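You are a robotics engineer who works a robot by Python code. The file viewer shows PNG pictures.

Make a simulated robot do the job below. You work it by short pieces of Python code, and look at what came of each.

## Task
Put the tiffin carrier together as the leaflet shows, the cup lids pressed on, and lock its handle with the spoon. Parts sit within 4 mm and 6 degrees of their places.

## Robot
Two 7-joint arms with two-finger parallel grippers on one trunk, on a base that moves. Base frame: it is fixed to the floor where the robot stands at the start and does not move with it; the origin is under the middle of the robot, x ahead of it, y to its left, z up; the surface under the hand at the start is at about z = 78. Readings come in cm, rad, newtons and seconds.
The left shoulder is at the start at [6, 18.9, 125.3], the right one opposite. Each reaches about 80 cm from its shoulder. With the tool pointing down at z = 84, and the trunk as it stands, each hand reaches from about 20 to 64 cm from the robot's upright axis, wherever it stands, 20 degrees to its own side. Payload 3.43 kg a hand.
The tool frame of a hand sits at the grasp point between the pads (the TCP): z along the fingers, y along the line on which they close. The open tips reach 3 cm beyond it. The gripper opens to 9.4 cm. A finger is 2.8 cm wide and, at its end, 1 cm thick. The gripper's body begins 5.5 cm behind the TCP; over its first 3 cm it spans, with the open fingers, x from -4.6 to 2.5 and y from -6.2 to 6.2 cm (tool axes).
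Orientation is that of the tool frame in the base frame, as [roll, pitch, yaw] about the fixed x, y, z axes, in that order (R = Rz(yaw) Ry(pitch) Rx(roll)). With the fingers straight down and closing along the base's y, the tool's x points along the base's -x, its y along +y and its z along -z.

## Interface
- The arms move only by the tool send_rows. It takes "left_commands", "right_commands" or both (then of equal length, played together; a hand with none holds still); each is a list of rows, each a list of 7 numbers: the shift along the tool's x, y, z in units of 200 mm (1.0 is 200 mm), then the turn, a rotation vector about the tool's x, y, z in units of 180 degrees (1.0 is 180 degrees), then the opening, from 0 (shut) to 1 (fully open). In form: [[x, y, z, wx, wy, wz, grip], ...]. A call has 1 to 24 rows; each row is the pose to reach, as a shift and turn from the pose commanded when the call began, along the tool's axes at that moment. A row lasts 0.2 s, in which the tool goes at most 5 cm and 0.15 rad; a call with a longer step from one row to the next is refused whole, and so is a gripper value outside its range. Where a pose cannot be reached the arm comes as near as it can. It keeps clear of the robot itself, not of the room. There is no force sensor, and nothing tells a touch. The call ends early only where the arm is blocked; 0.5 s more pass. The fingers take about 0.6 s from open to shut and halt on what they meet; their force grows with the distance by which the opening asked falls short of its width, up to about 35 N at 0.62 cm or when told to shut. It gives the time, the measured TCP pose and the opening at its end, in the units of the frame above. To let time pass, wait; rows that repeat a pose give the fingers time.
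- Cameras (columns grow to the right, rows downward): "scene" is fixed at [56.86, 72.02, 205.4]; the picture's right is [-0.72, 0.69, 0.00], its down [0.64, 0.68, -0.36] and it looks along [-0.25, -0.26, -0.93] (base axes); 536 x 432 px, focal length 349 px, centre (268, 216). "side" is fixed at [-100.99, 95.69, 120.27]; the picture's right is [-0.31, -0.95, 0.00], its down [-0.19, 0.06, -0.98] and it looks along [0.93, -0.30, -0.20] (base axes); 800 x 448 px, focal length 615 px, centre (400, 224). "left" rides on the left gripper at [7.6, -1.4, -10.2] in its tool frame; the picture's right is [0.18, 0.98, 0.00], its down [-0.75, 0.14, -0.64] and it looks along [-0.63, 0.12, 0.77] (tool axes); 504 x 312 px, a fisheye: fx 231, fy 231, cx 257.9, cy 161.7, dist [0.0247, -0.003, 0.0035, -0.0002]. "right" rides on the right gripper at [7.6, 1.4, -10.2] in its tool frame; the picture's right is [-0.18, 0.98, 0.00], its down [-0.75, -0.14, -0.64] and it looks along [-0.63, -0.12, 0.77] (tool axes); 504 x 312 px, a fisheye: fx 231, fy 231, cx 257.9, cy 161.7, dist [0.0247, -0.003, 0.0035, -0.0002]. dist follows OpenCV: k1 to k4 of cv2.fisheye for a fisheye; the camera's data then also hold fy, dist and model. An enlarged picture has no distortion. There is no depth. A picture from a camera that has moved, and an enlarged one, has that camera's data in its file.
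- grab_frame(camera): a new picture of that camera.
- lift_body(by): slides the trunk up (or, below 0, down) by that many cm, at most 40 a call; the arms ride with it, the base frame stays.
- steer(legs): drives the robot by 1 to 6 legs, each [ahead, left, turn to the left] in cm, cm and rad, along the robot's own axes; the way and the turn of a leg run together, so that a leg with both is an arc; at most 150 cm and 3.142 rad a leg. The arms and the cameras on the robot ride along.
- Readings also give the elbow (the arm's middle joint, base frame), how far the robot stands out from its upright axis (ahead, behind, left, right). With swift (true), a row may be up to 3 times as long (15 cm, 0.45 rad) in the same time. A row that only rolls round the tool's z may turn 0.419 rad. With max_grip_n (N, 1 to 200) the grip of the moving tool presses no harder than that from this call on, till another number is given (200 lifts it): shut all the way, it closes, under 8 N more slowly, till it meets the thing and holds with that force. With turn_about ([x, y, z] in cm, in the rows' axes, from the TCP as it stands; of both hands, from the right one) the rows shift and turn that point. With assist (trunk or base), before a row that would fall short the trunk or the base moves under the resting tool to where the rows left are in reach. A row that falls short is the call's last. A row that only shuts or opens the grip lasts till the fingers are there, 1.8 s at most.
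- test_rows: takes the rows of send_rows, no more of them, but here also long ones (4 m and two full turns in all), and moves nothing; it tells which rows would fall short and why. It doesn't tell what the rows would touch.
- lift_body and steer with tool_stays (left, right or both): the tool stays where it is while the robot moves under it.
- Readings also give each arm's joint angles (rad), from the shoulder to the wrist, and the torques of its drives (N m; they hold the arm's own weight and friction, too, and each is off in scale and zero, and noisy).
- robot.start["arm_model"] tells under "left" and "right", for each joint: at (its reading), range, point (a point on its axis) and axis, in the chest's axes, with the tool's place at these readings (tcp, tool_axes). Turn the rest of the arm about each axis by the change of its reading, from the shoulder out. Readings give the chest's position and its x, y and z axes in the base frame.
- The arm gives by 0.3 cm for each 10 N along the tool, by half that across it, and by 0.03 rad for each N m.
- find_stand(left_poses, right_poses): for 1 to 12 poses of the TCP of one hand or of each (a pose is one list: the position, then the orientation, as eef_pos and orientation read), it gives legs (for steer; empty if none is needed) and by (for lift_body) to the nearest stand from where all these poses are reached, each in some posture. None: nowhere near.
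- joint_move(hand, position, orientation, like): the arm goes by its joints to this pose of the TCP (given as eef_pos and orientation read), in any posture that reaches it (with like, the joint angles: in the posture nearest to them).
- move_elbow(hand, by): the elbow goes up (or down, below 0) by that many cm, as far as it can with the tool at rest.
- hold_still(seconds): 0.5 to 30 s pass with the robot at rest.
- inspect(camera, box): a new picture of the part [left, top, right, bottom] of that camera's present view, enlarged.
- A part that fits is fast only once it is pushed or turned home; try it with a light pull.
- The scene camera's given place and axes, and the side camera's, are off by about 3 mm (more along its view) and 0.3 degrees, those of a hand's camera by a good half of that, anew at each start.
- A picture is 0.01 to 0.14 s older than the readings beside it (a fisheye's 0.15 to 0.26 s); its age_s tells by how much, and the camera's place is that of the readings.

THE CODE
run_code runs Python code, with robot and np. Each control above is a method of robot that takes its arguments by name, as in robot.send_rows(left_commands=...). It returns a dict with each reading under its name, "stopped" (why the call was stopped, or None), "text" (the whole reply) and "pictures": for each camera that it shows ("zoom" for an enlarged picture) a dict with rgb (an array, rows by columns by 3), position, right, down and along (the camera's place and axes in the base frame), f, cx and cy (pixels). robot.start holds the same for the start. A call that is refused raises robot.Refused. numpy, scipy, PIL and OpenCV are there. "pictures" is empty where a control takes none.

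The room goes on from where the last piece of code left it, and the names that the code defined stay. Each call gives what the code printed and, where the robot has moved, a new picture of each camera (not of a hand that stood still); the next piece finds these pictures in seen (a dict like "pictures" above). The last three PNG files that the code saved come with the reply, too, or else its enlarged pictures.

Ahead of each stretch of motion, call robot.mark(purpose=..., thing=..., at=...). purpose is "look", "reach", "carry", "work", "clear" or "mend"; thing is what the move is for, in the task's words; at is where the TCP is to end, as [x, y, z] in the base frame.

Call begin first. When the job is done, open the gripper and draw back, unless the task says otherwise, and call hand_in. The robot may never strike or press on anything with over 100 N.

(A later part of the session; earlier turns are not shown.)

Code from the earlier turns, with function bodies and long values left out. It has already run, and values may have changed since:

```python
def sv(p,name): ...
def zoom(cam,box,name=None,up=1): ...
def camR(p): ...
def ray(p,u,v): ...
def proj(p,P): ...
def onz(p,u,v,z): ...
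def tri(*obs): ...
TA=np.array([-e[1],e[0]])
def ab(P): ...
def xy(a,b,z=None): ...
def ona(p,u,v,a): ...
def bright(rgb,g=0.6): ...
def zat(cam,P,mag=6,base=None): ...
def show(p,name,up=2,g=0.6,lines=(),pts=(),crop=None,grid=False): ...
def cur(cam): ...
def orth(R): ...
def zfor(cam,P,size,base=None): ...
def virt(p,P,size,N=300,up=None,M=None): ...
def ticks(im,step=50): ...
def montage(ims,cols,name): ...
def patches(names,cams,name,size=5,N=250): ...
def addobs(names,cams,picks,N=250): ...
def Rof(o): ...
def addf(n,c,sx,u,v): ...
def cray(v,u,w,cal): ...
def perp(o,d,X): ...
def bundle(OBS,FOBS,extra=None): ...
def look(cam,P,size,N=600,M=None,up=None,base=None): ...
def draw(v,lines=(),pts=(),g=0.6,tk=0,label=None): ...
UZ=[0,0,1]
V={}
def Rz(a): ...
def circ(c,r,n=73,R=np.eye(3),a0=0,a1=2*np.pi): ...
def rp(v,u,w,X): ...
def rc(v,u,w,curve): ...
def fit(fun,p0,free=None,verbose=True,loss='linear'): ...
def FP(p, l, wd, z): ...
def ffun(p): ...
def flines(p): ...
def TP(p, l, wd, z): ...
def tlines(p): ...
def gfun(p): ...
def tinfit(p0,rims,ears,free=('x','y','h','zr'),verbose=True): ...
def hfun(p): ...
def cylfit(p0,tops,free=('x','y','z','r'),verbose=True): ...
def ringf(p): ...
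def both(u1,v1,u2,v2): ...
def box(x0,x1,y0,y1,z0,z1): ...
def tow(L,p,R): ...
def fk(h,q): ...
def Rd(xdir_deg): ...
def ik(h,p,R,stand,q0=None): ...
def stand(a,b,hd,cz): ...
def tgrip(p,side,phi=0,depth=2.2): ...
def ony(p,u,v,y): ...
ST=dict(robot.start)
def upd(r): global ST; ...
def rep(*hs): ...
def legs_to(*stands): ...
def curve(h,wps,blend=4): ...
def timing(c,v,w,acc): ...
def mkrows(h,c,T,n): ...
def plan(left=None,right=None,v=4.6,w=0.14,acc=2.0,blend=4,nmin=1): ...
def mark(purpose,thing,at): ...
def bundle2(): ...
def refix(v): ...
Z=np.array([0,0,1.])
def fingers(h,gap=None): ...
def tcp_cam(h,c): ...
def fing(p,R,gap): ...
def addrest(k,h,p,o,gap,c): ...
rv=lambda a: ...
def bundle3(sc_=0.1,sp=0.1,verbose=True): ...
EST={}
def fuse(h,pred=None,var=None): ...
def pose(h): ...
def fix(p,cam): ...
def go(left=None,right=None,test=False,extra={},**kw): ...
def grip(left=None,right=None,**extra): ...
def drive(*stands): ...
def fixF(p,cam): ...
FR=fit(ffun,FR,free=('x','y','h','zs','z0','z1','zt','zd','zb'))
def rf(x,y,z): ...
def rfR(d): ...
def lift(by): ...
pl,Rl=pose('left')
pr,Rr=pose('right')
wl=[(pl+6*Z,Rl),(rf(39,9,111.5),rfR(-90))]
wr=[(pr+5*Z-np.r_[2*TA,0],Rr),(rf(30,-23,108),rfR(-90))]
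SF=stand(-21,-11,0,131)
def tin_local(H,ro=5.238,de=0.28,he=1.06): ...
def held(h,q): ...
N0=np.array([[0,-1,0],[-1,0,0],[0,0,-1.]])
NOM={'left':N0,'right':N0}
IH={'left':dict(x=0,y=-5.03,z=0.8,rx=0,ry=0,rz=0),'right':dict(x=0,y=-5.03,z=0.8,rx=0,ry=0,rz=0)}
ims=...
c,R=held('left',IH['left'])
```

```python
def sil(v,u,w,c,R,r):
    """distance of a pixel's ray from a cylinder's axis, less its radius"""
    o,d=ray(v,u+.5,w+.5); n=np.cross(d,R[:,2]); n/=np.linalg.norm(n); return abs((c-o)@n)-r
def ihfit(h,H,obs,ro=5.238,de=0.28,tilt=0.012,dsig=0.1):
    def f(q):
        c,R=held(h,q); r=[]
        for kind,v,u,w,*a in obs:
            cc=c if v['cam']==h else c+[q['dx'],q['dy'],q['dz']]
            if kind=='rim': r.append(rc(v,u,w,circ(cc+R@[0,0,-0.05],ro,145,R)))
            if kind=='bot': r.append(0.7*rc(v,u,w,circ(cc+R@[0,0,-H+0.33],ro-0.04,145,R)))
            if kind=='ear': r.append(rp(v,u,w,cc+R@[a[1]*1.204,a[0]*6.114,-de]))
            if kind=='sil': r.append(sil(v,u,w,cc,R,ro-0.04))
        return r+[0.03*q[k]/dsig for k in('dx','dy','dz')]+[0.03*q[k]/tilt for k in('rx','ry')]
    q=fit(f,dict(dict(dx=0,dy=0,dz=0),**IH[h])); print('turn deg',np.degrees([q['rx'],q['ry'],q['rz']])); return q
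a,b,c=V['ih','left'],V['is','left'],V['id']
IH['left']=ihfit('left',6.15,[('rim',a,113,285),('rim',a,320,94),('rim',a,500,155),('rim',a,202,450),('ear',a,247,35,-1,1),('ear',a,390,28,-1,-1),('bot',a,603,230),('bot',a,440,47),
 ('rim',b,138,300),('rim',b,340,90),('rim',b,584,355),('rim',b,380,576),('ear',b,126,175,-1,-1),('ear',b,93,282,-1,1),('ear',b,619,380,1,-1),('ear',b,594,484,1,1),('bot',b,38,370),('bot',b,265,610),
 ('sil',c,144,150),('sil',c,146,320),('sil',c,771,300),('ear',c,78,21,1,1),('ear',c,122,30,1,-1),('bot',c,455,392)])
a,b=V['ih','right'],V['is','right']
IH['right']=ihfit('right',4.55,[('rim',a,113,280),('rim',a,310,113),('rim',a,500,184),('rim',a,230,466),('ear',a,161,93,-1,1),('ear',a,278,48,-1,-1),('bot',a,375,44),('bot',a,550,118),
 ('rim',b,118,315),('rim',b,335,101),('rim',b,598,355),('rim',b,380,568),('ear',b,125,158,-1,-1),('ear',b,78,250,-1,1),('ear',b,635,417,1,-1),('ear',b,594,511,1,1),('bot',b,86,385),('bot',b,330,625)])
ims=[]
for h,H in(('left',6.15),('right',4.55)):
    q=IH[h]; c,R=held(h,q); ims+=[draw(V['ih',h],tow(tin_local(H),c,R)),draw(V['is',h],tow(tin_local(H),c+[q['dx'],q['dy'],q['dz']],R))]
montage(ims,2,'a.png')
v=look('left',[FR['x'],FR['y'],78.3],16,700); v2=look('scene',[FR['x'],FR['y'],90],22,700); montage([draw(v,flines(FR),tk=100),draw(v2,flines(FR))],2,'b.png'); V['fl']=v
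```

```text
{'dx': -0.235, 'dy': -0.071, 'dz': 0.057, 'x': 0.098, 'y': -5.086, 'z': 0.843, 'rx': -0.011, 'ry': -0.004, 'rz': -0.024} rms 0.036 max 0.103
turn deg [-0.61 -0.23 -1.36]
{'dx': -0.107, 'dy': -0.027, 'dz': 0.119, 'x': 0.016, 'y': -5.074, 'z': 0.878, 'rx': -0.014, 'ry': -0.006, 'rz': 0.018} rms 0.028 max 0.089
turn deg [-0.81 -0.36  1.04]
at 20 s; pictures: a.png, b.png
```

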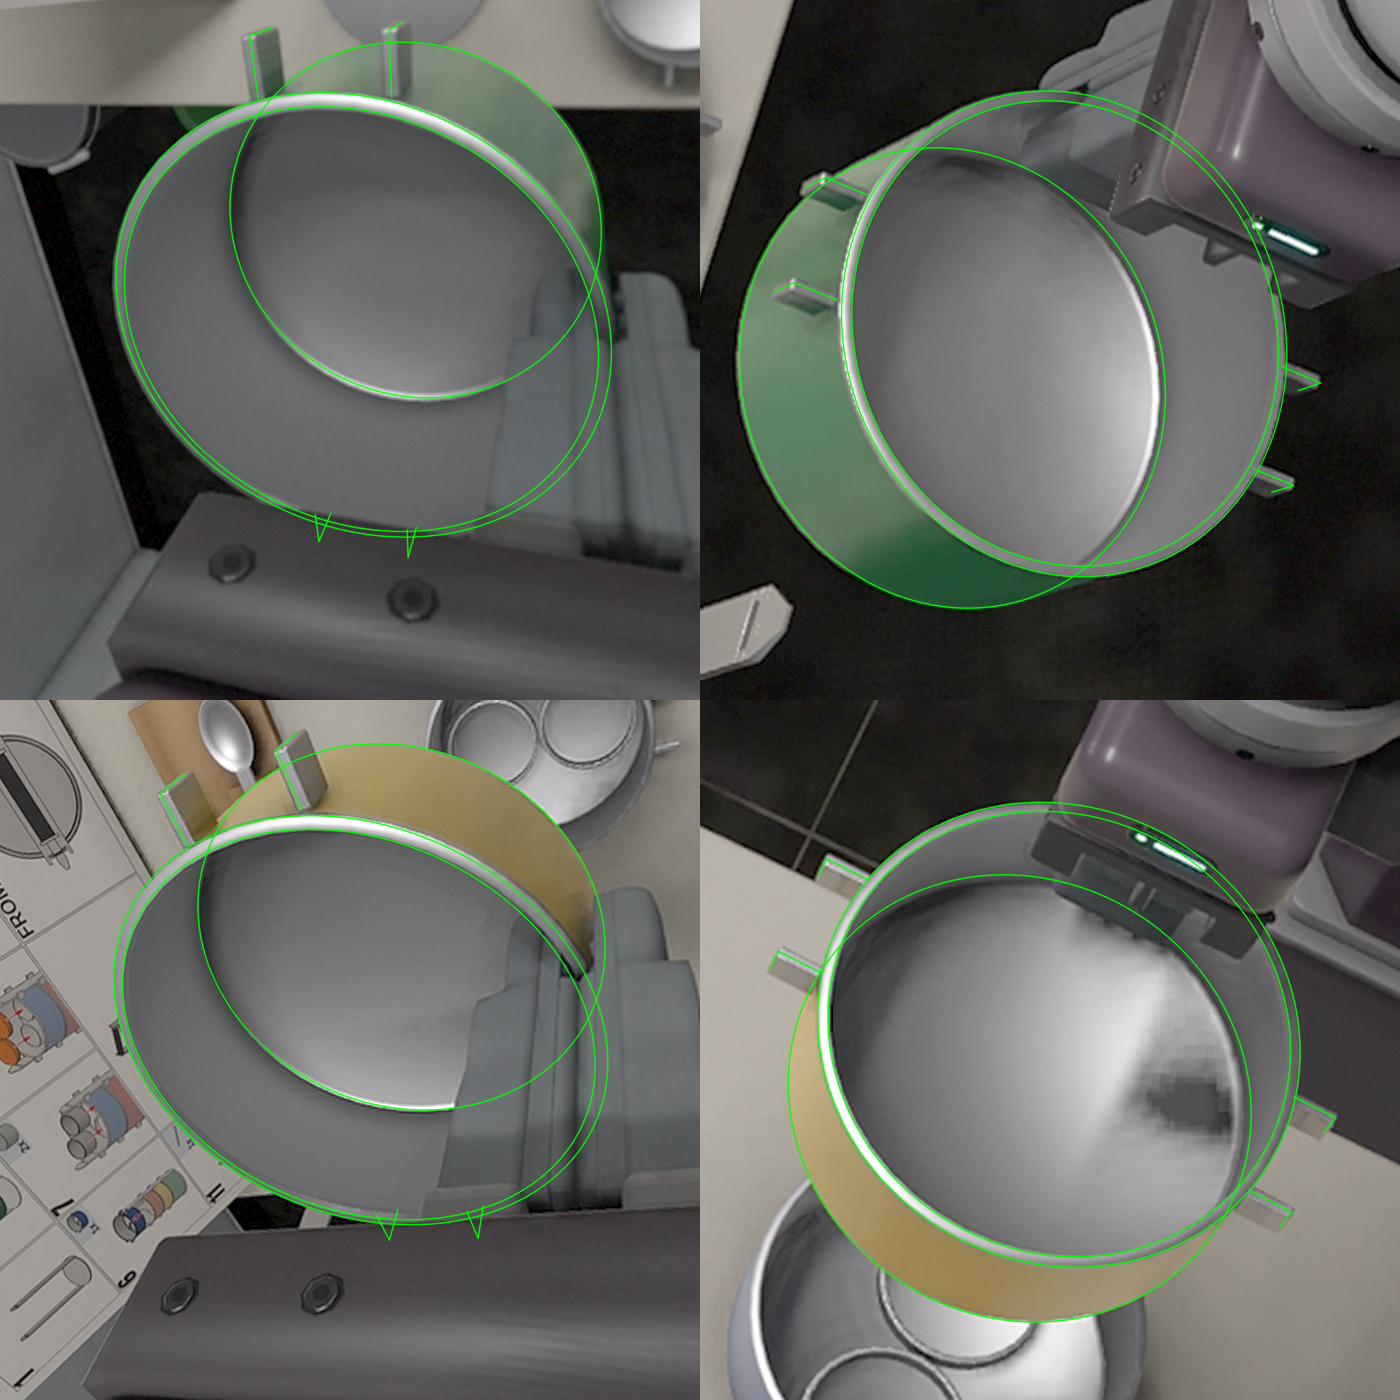

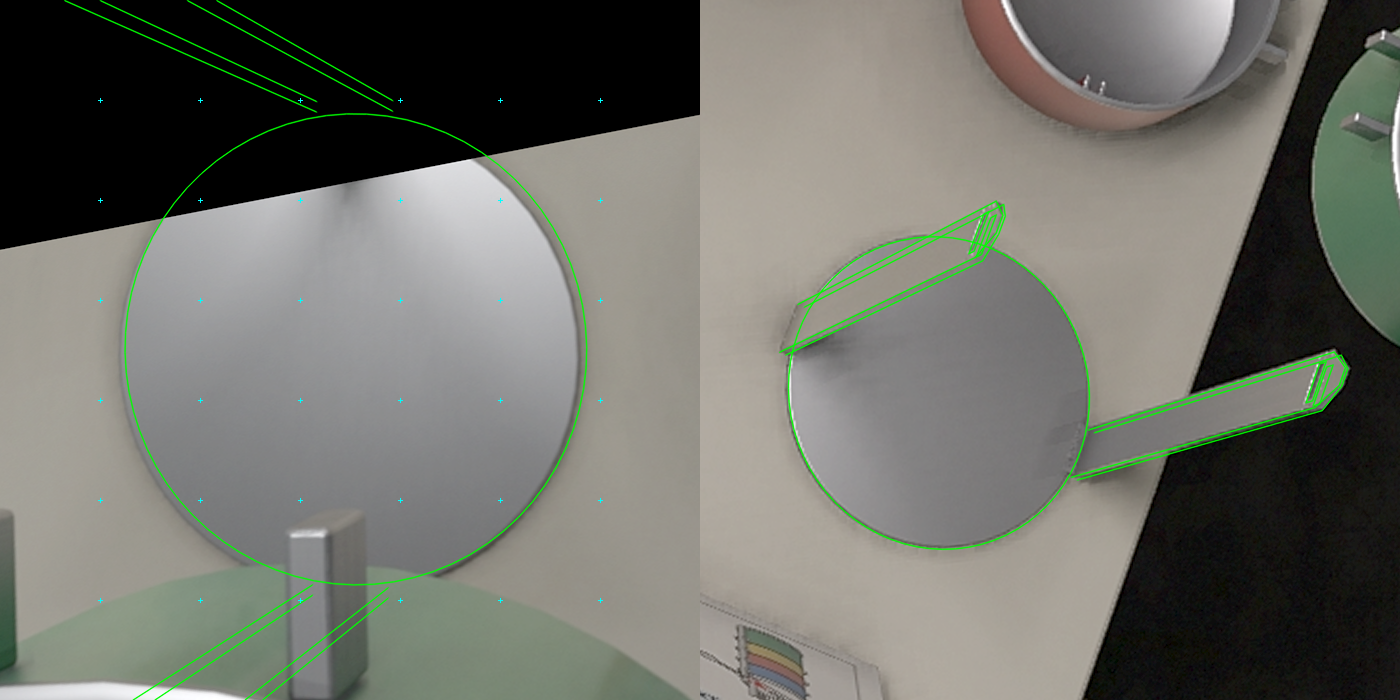

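```python
def hand_for(h,c,Ro):
    q=IH[h]; R=Ro@(rv([q['rx'],q['ry'],q['rz']])@NOM[h]).T; return np.array(c,float)-R@[q['x'],q['y'],q['z']],R
OFF=np.array([0.17,0.08,-0.07])   # robot's coordinates minus the fixed cameras' near the frame
def FC(z): return np.array([FR['x'],FR['y'],z])+OFF
P,R=hand_for('left',FC(101.2+0.5+6.15),Rz(FR['h']))
mark('carry','green tin',hand_for('left',FC(84.4),Rz(FR['h']))[0])
p0,R0=pose('left')
r=go(left=[(P+1.8*Z,R),(P,R)],v=2.5,blend=1.5); rep('left')
def views_tin(h,H,name='a.png',sidez=None):
    q=IH[h]; c,R=held(h,q); L=tow(tin_local(H),c-OFF,R)+[(l,(255,0,255)) for l in flines(FR)]
    V['a']=look(h,c-0.5*Z,16,700); V['b']=look('scene',c-2*Z,16,700); V['c']=look('side',c-H*0.7*Z,15,1400,M=800,up=UZ)
    im=[draw(V['a'],tow(tin_local(H),c,R)+[(l+OFF,(255,0,255)) for l in flines(FR)],tk=100),draw(V['b'],L,tk=100)]
    montage(im,2,name); montage([draw(V['c'],L,tk=100,g=0.45)],1,'b.png')
views_tin('left',6.15)
```

```text
left rows 6 est-aim [-0.02 -0.14  0.02] read-aim [ 0.05 -0.26  0.06] rot [ 0.15 -0.02  0.11]
left pos [ 15.06  90.47 108.59] ab [ 22.71  -7.98 108.59] xdir-TH -91.02 tilt [0.67 0.12] gap 0.41 q [-0.41  0.51  0.56  1.49 -0.01  0.58  1.96] tq [  0.46 -14.44  -9.35  -3.6    0.02  -0.11  -0.19]
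t 21.7 base ab [-21.3  -11.04] hd 0.21 chest z 131.1
at 22 s; pictures: scene, left, side, a.png, b.png
```

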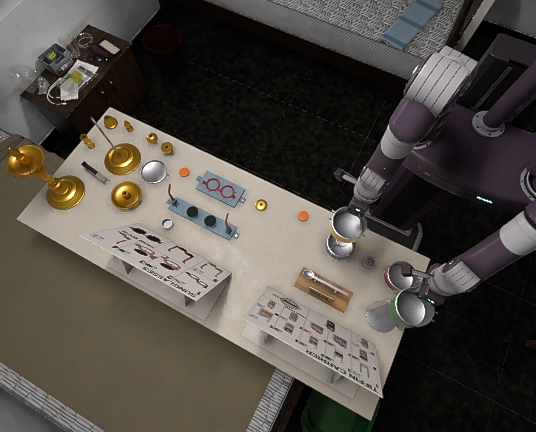

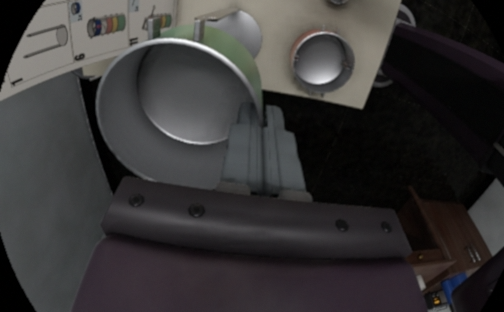

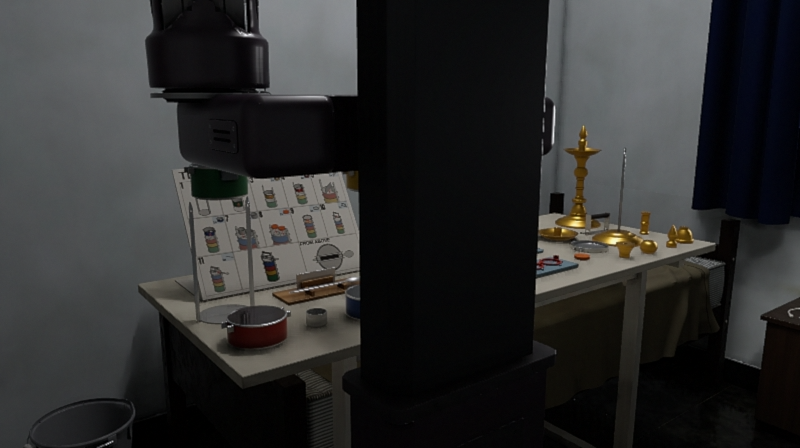

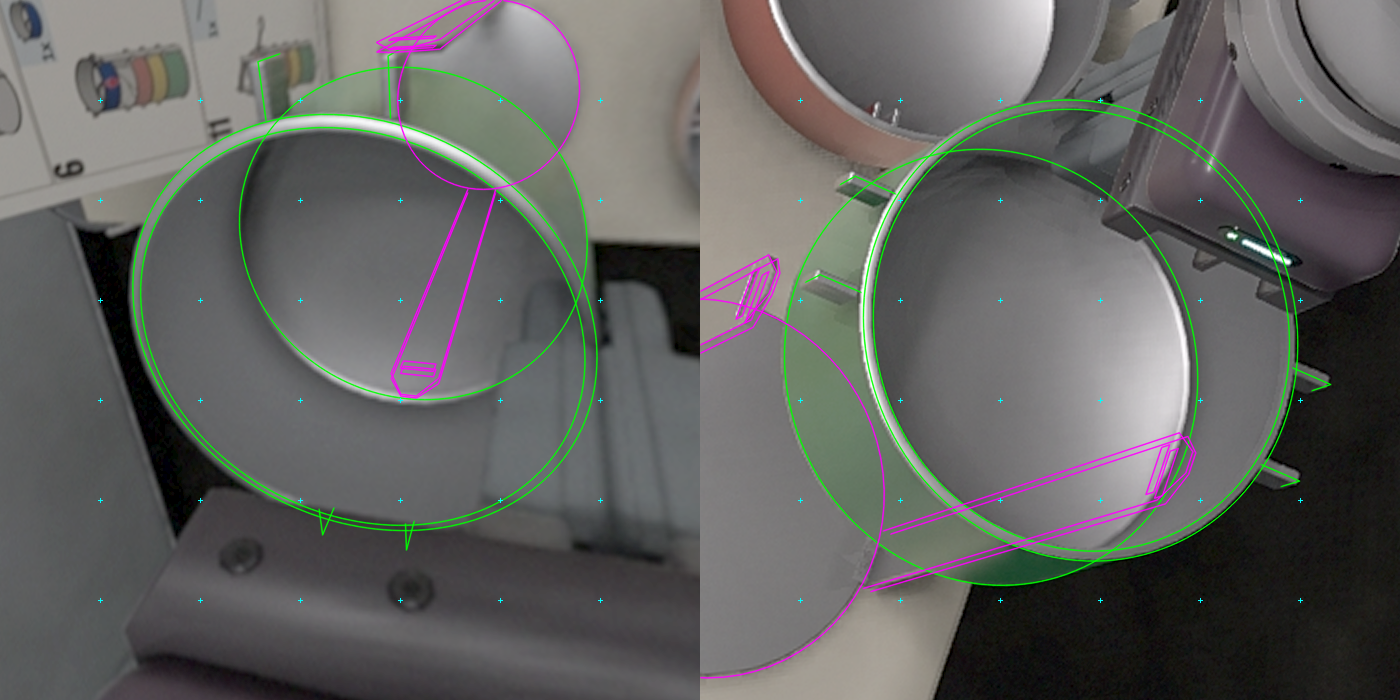

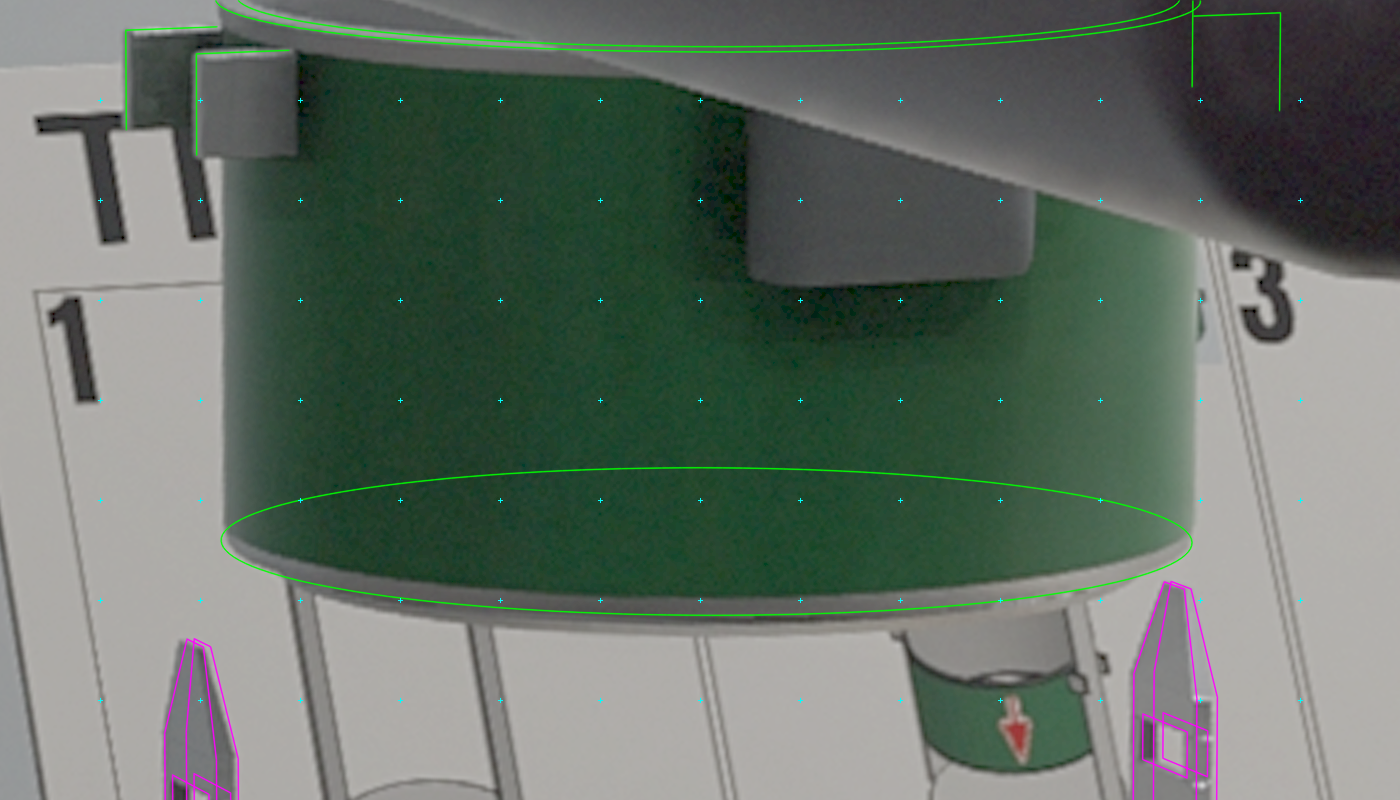

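```python
FR['y']+=0.04
P,R=hand_for('left',FC(102.6)+[-0.02,0.02,0],Rz(FR['h'])); p0,R0=pose('left')
r=go(left=[(np.r_[P[:2],p0[2]-0.15],R),(P,R)],v=[0.3,1.2],blend=0.2); rep('left')
views_tin('left',6.15)
```

```text
left rows 6 est-aim [ 0.01  0.01 -0.05] read-aim [ 0.02 -0.   -0.13] rot [-0.16 -0.25 -0.39]
left pos [ 15.07  90.68 103.27] ab [ 22.78  -7.79 103.27] xdir-TH -91.53 tilt [ 0.9  -0.19] gap 0.41 q [-0.4   0.63  0.6   1.43  0.01  0.47  1.93] tq [ -0.11 -15.12  -9.15  -3.13   0.    -0.02  -0.1 ]
t 23.4 base ab [-21.3  -11.04] hd 0.21 chest z 131.09
at 23 s; pictures: scene, left, side, a.png, b.png
```

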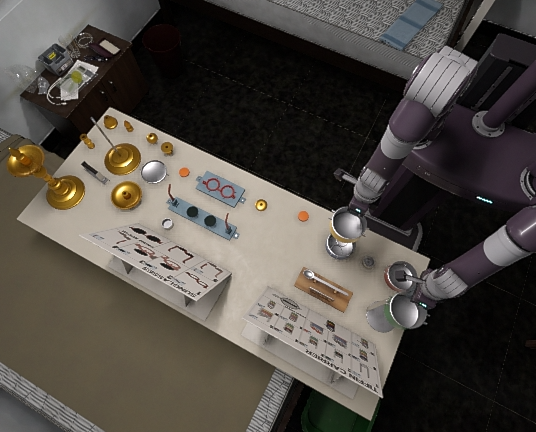

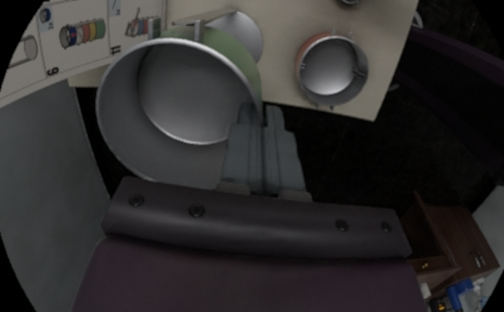

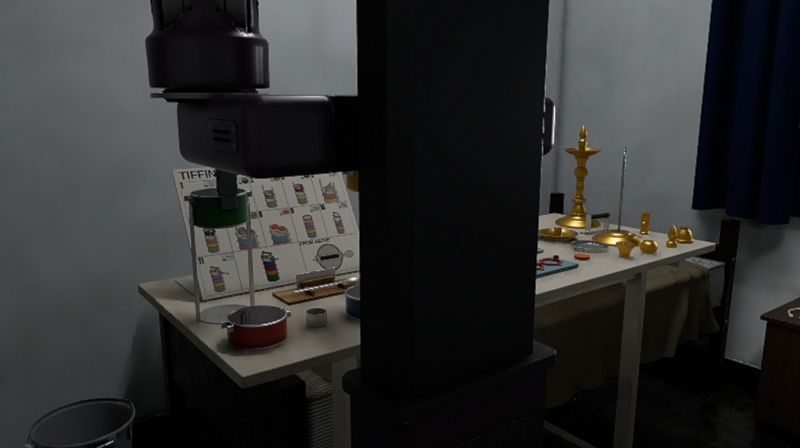

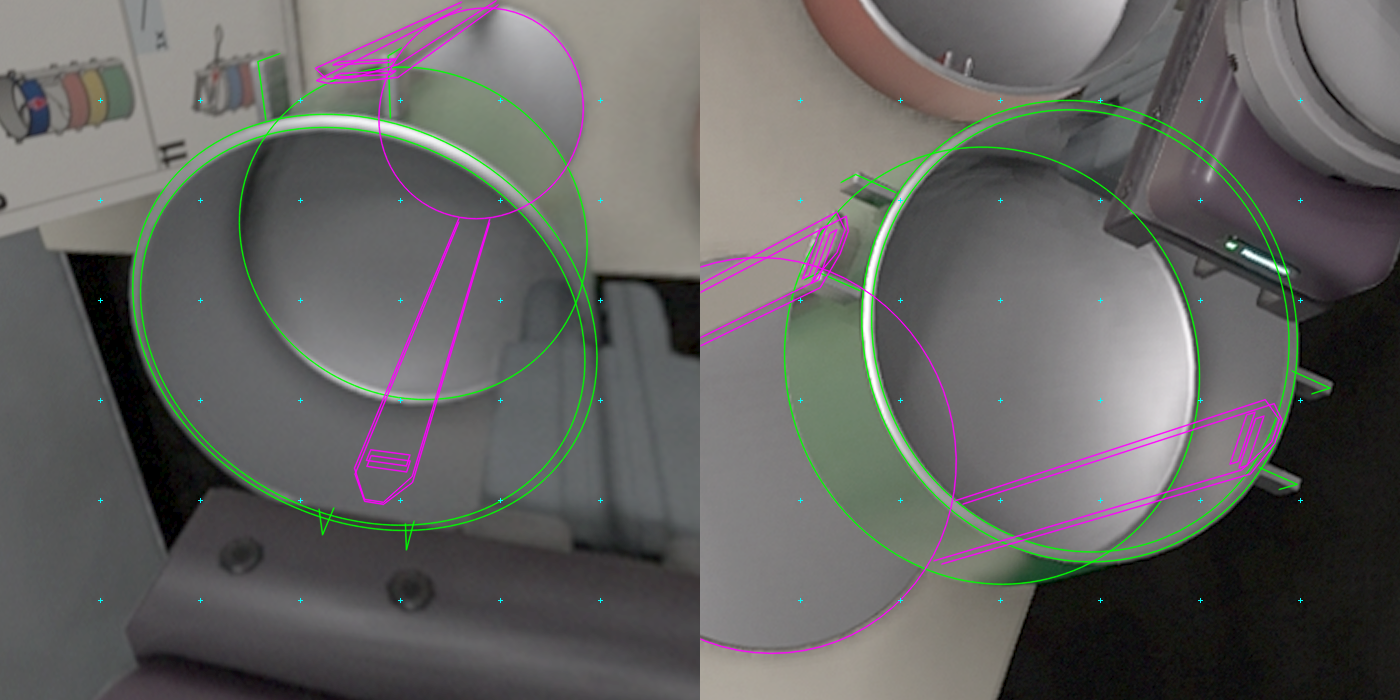

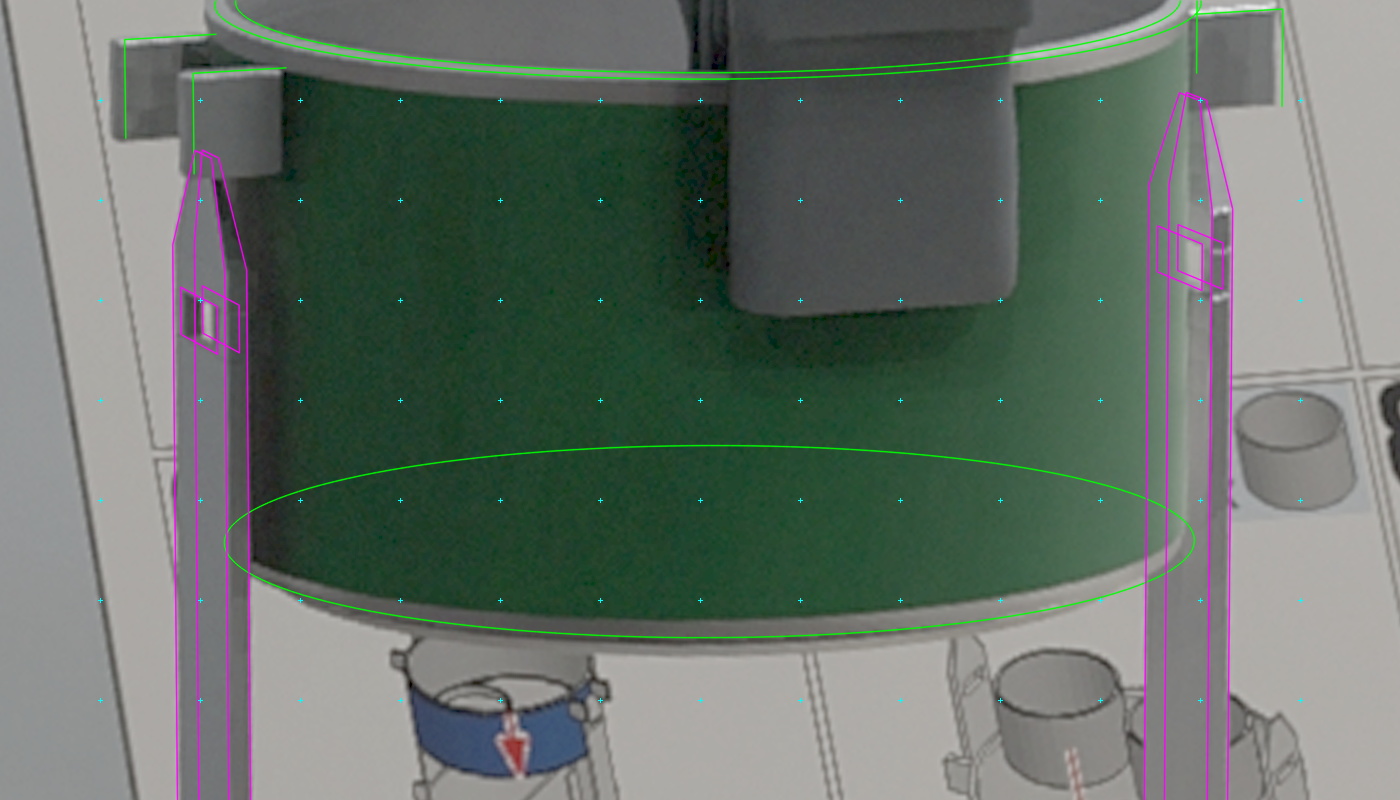

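```python
EST['left']=(EST['left'][0]+[0,0.07,0],EST['left'][1])
P,R=hand_for('left',FC(85.0),Rz(FR['h'])); p0,R0=pose('left')
r=go(left=[(np.r_[P[:2],p0[2]-2.5],R),(P,R)],v=[1.0,1.8],blend=0.5,acc=0.8); rep('left')
views_tin('left',6.15)
```

```text
left rows 13 est-aim [-0.05 -0.07 -0.1 ] read-aim [-0.07 -0.08 -0.18] rot [0.21 0.04 0.17]
left pos [15.03 90.58 85.62] ab [22.71 -7.87 85.62] xdir-TH -90.96 tilt [0.61 0.18] gap 0.41 q [-0.4   1.17  0.59  1.07 -0.01  0.3   1.96] tq [  0.27 -16.66  -7.81  -2.48  -0.01  -0.07  -0.12]
t 26.6 base ab [-21.3  -11.04] hd 0.21 chest z 131.09
at 27 s; pictures: scene, left, side, a.png, b.png
```

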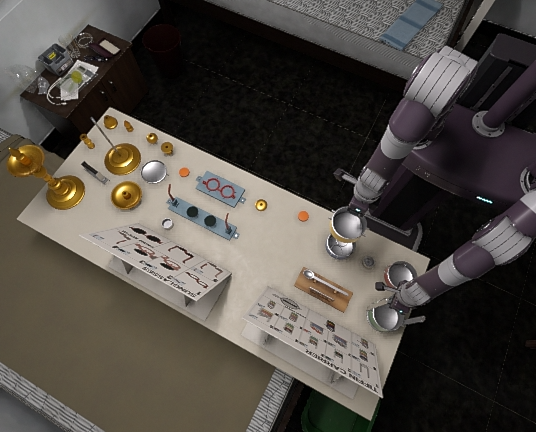

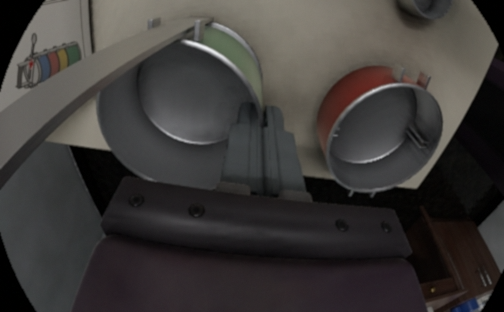

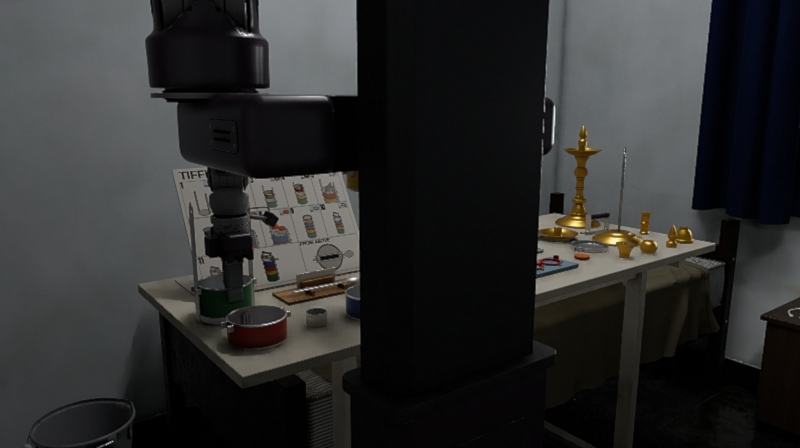

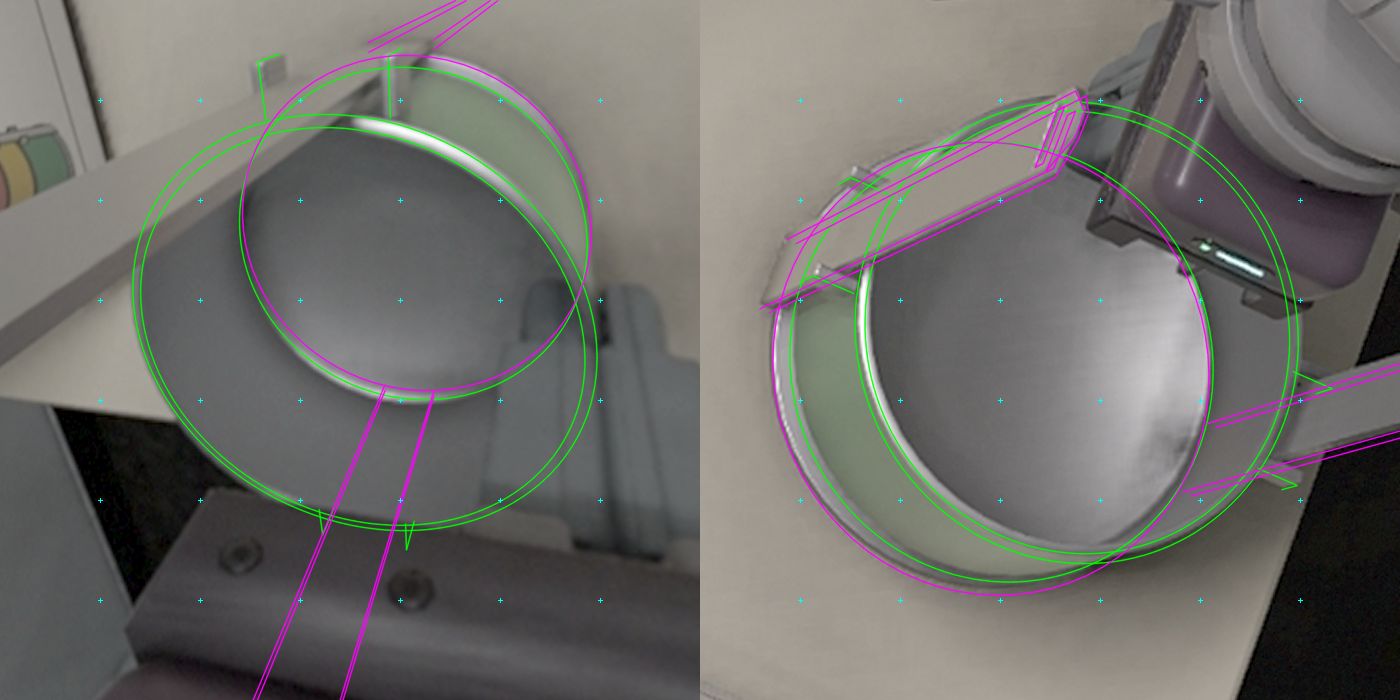

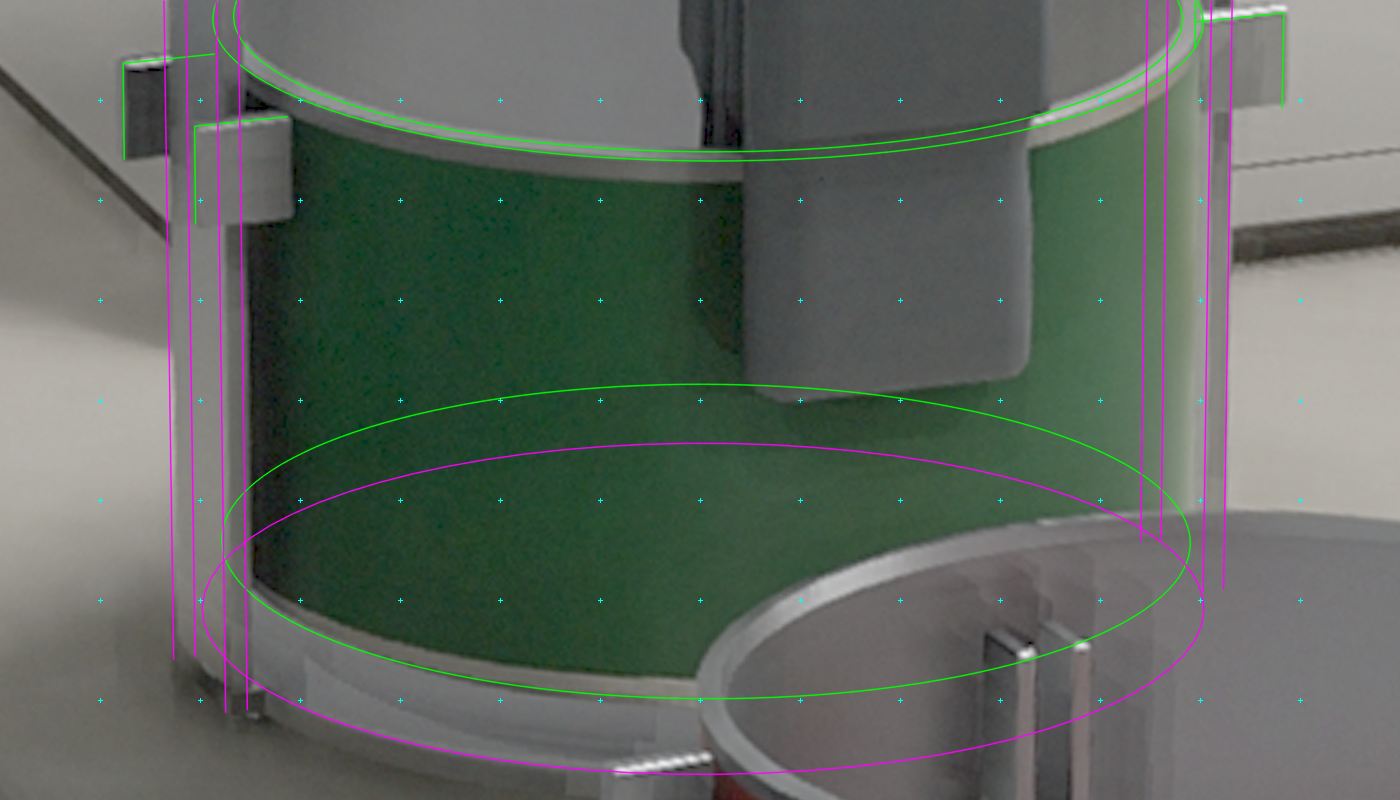

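```python
p0,R0=pose('left')
r=go(left=[(p0-0.47*Z,R0)],v=0.3); 
mark('clear','green tin',xy(8,12,104))
r=grip(left=2.2); rep('left')
views_tin('left',6.15)
```

```text
left rows 2 est-aim [-0.04  0.02  0.02] read-aim [-0.09 -0.03 -0.06] rot [ 0.06  0.04 -0.04]
left pos [14.97 90.62 85.18] ab [22.66 -7.82 85.18] xdir-TH -91.01 tilt [0.54 0.25] gap 2.19 q [-0.4   1.18  0.59  1.06 -0.01  0.3   1.96] tq [  0.43 -15.43  -7.36  -2.52  -0.02  -0.08  -0.14]
t 27.8 base ab [-21.3  -11.04] hd 0.21 chest z 131.1
at 28 s; pictures: scene, left, side, a.png, b.png
```

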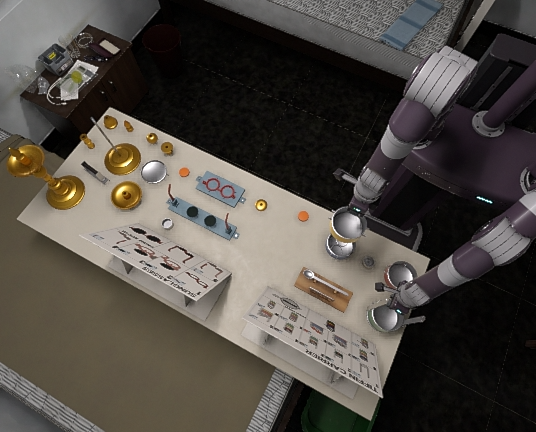

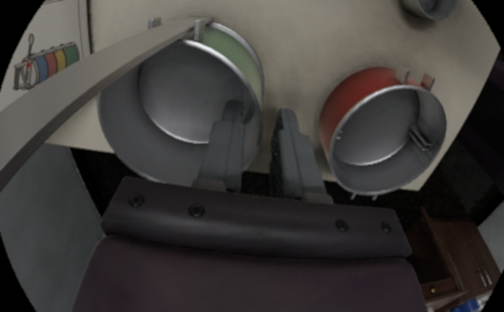

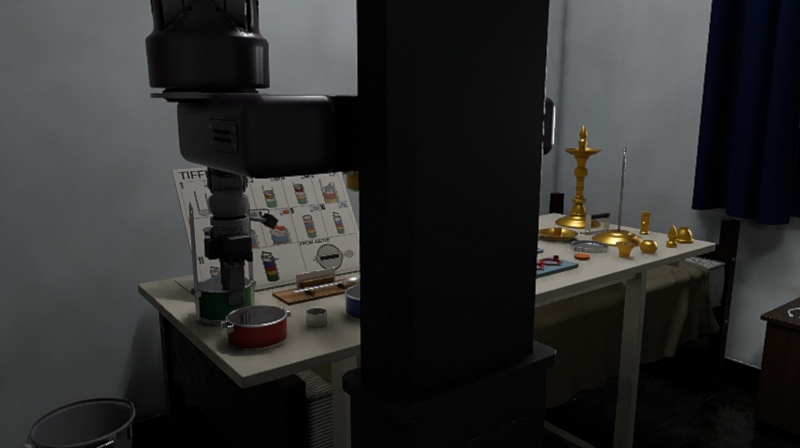

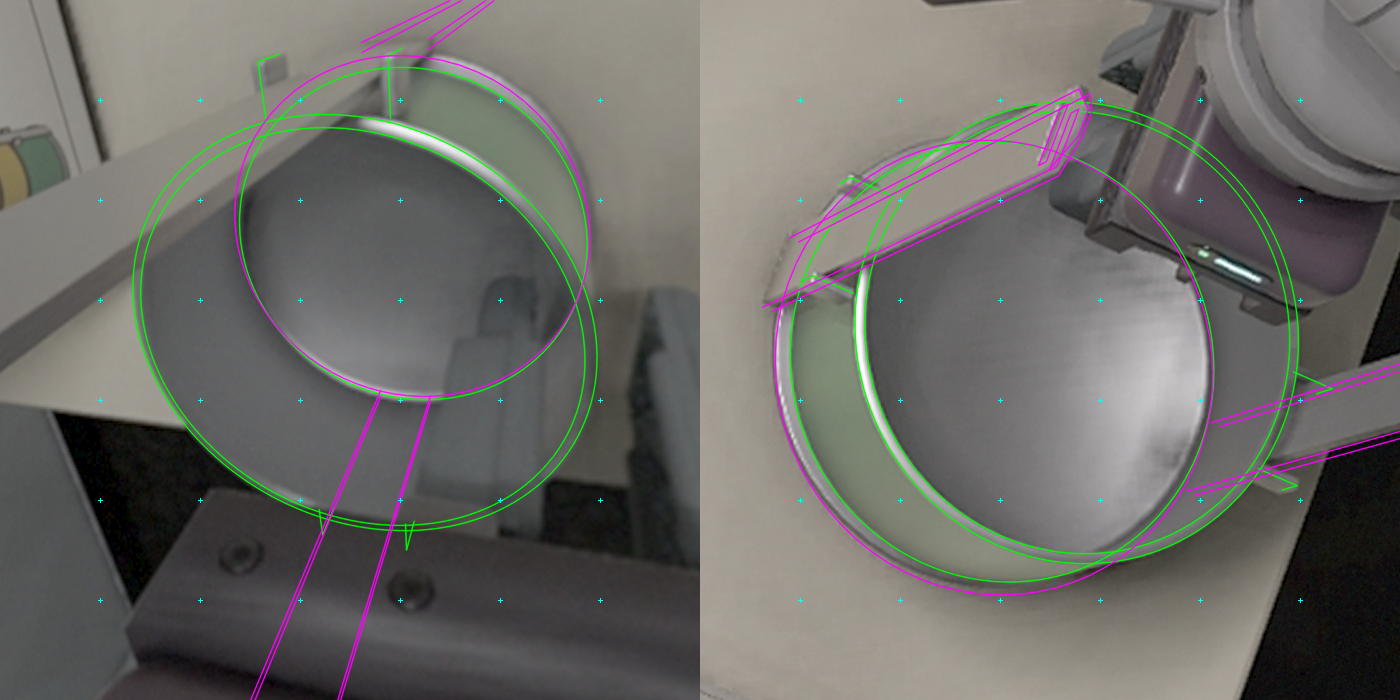

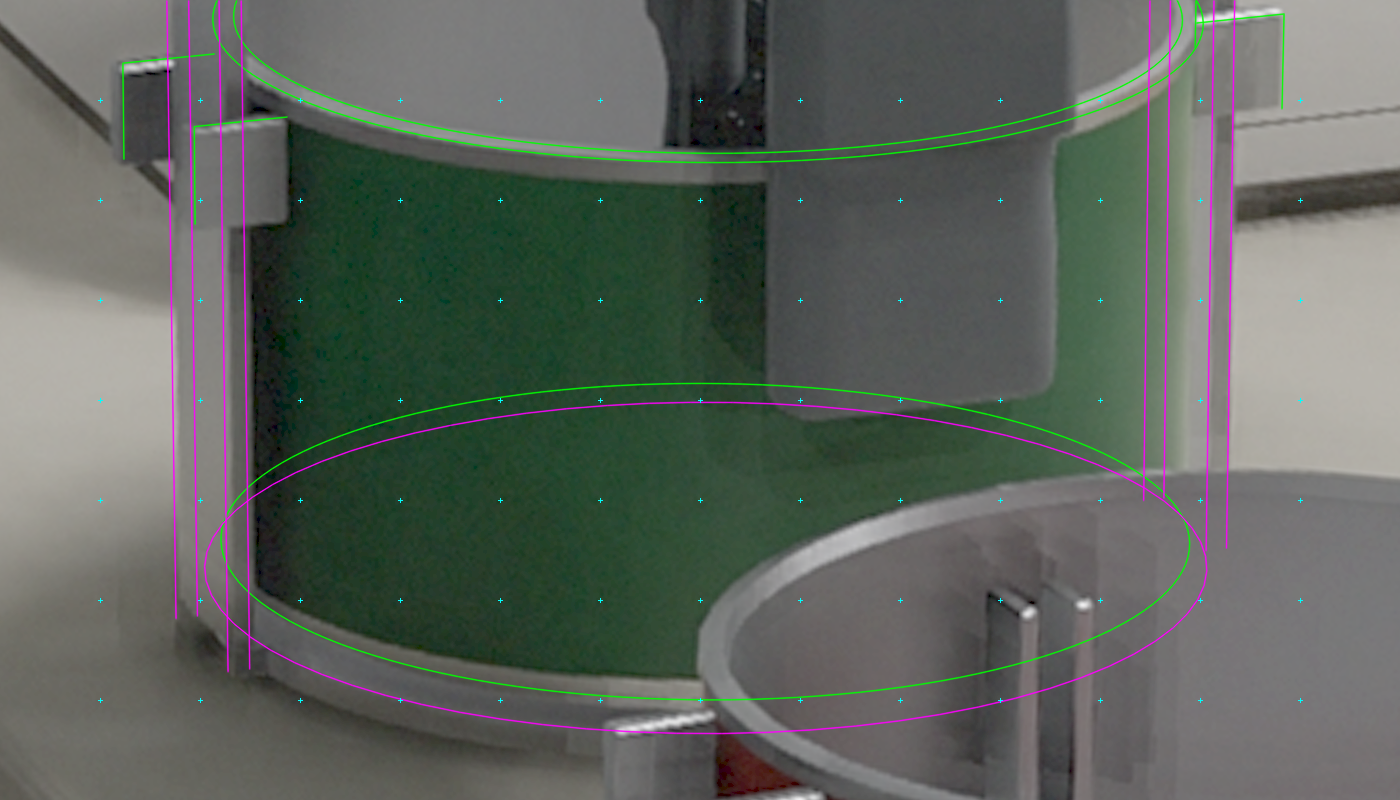

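```python
p0,R0=pose('left')
mark('clear','green tin',xy(14,14,103))
r=go(left=[(p0+4.5*Z,R0),(xy(15,-3,95),R0,3.0),(xy(14,14,103),rfR(-90),5.5)],blend=[1.5,6]); rep('left')
def fviews(name='a.png',extra=[]):
    ims=[]
    for k,s in(('R',-1),('L',1)):
        P=FP(FR,s*5.58,0,100); V['u%ss'%k]=look('scene',P,4,500); V['u%sd'%k]=look('side',P-0.4*Z,4,500,up=UZ)
    montage([draw(V[k],extra,tk=100) for k in('uRs','uLs','uRd','uLd')],2,name)
fviews()
V['b']=look('scene',[FR['x'],FR['y'],84],16,700); V['c']=look('side',[FR['x'],FR['y'],82],16,700,up=UZ)
montage([draw(V['b'],tk=100),draw(V['c'],tk=100)],2,'b.png')
```

```text
left rows 10 est-aim [0.12 0.06 0.03] read-aim [0.18 0.12 0.02] rot [-0.32  0.13  0.26]
left pos [ -0.01 108.65 103.03] ab [ 14.13  14.02 103.03] xdir-TH -89.53 tilt [-0.13 -0.32] gap 5.49 q [0.19 0.37 0.77 1.8  0.02 0.2  1.36] tq [  0.16 -11.35  -6.93  -1.62  -0.09  -0.1   -0.13]
t 30.5 base ab [-21.3  -11.04] hd 0.21 chest z 130.97
at 31 s; pictures: scene, left, side, a.png, b.png
```

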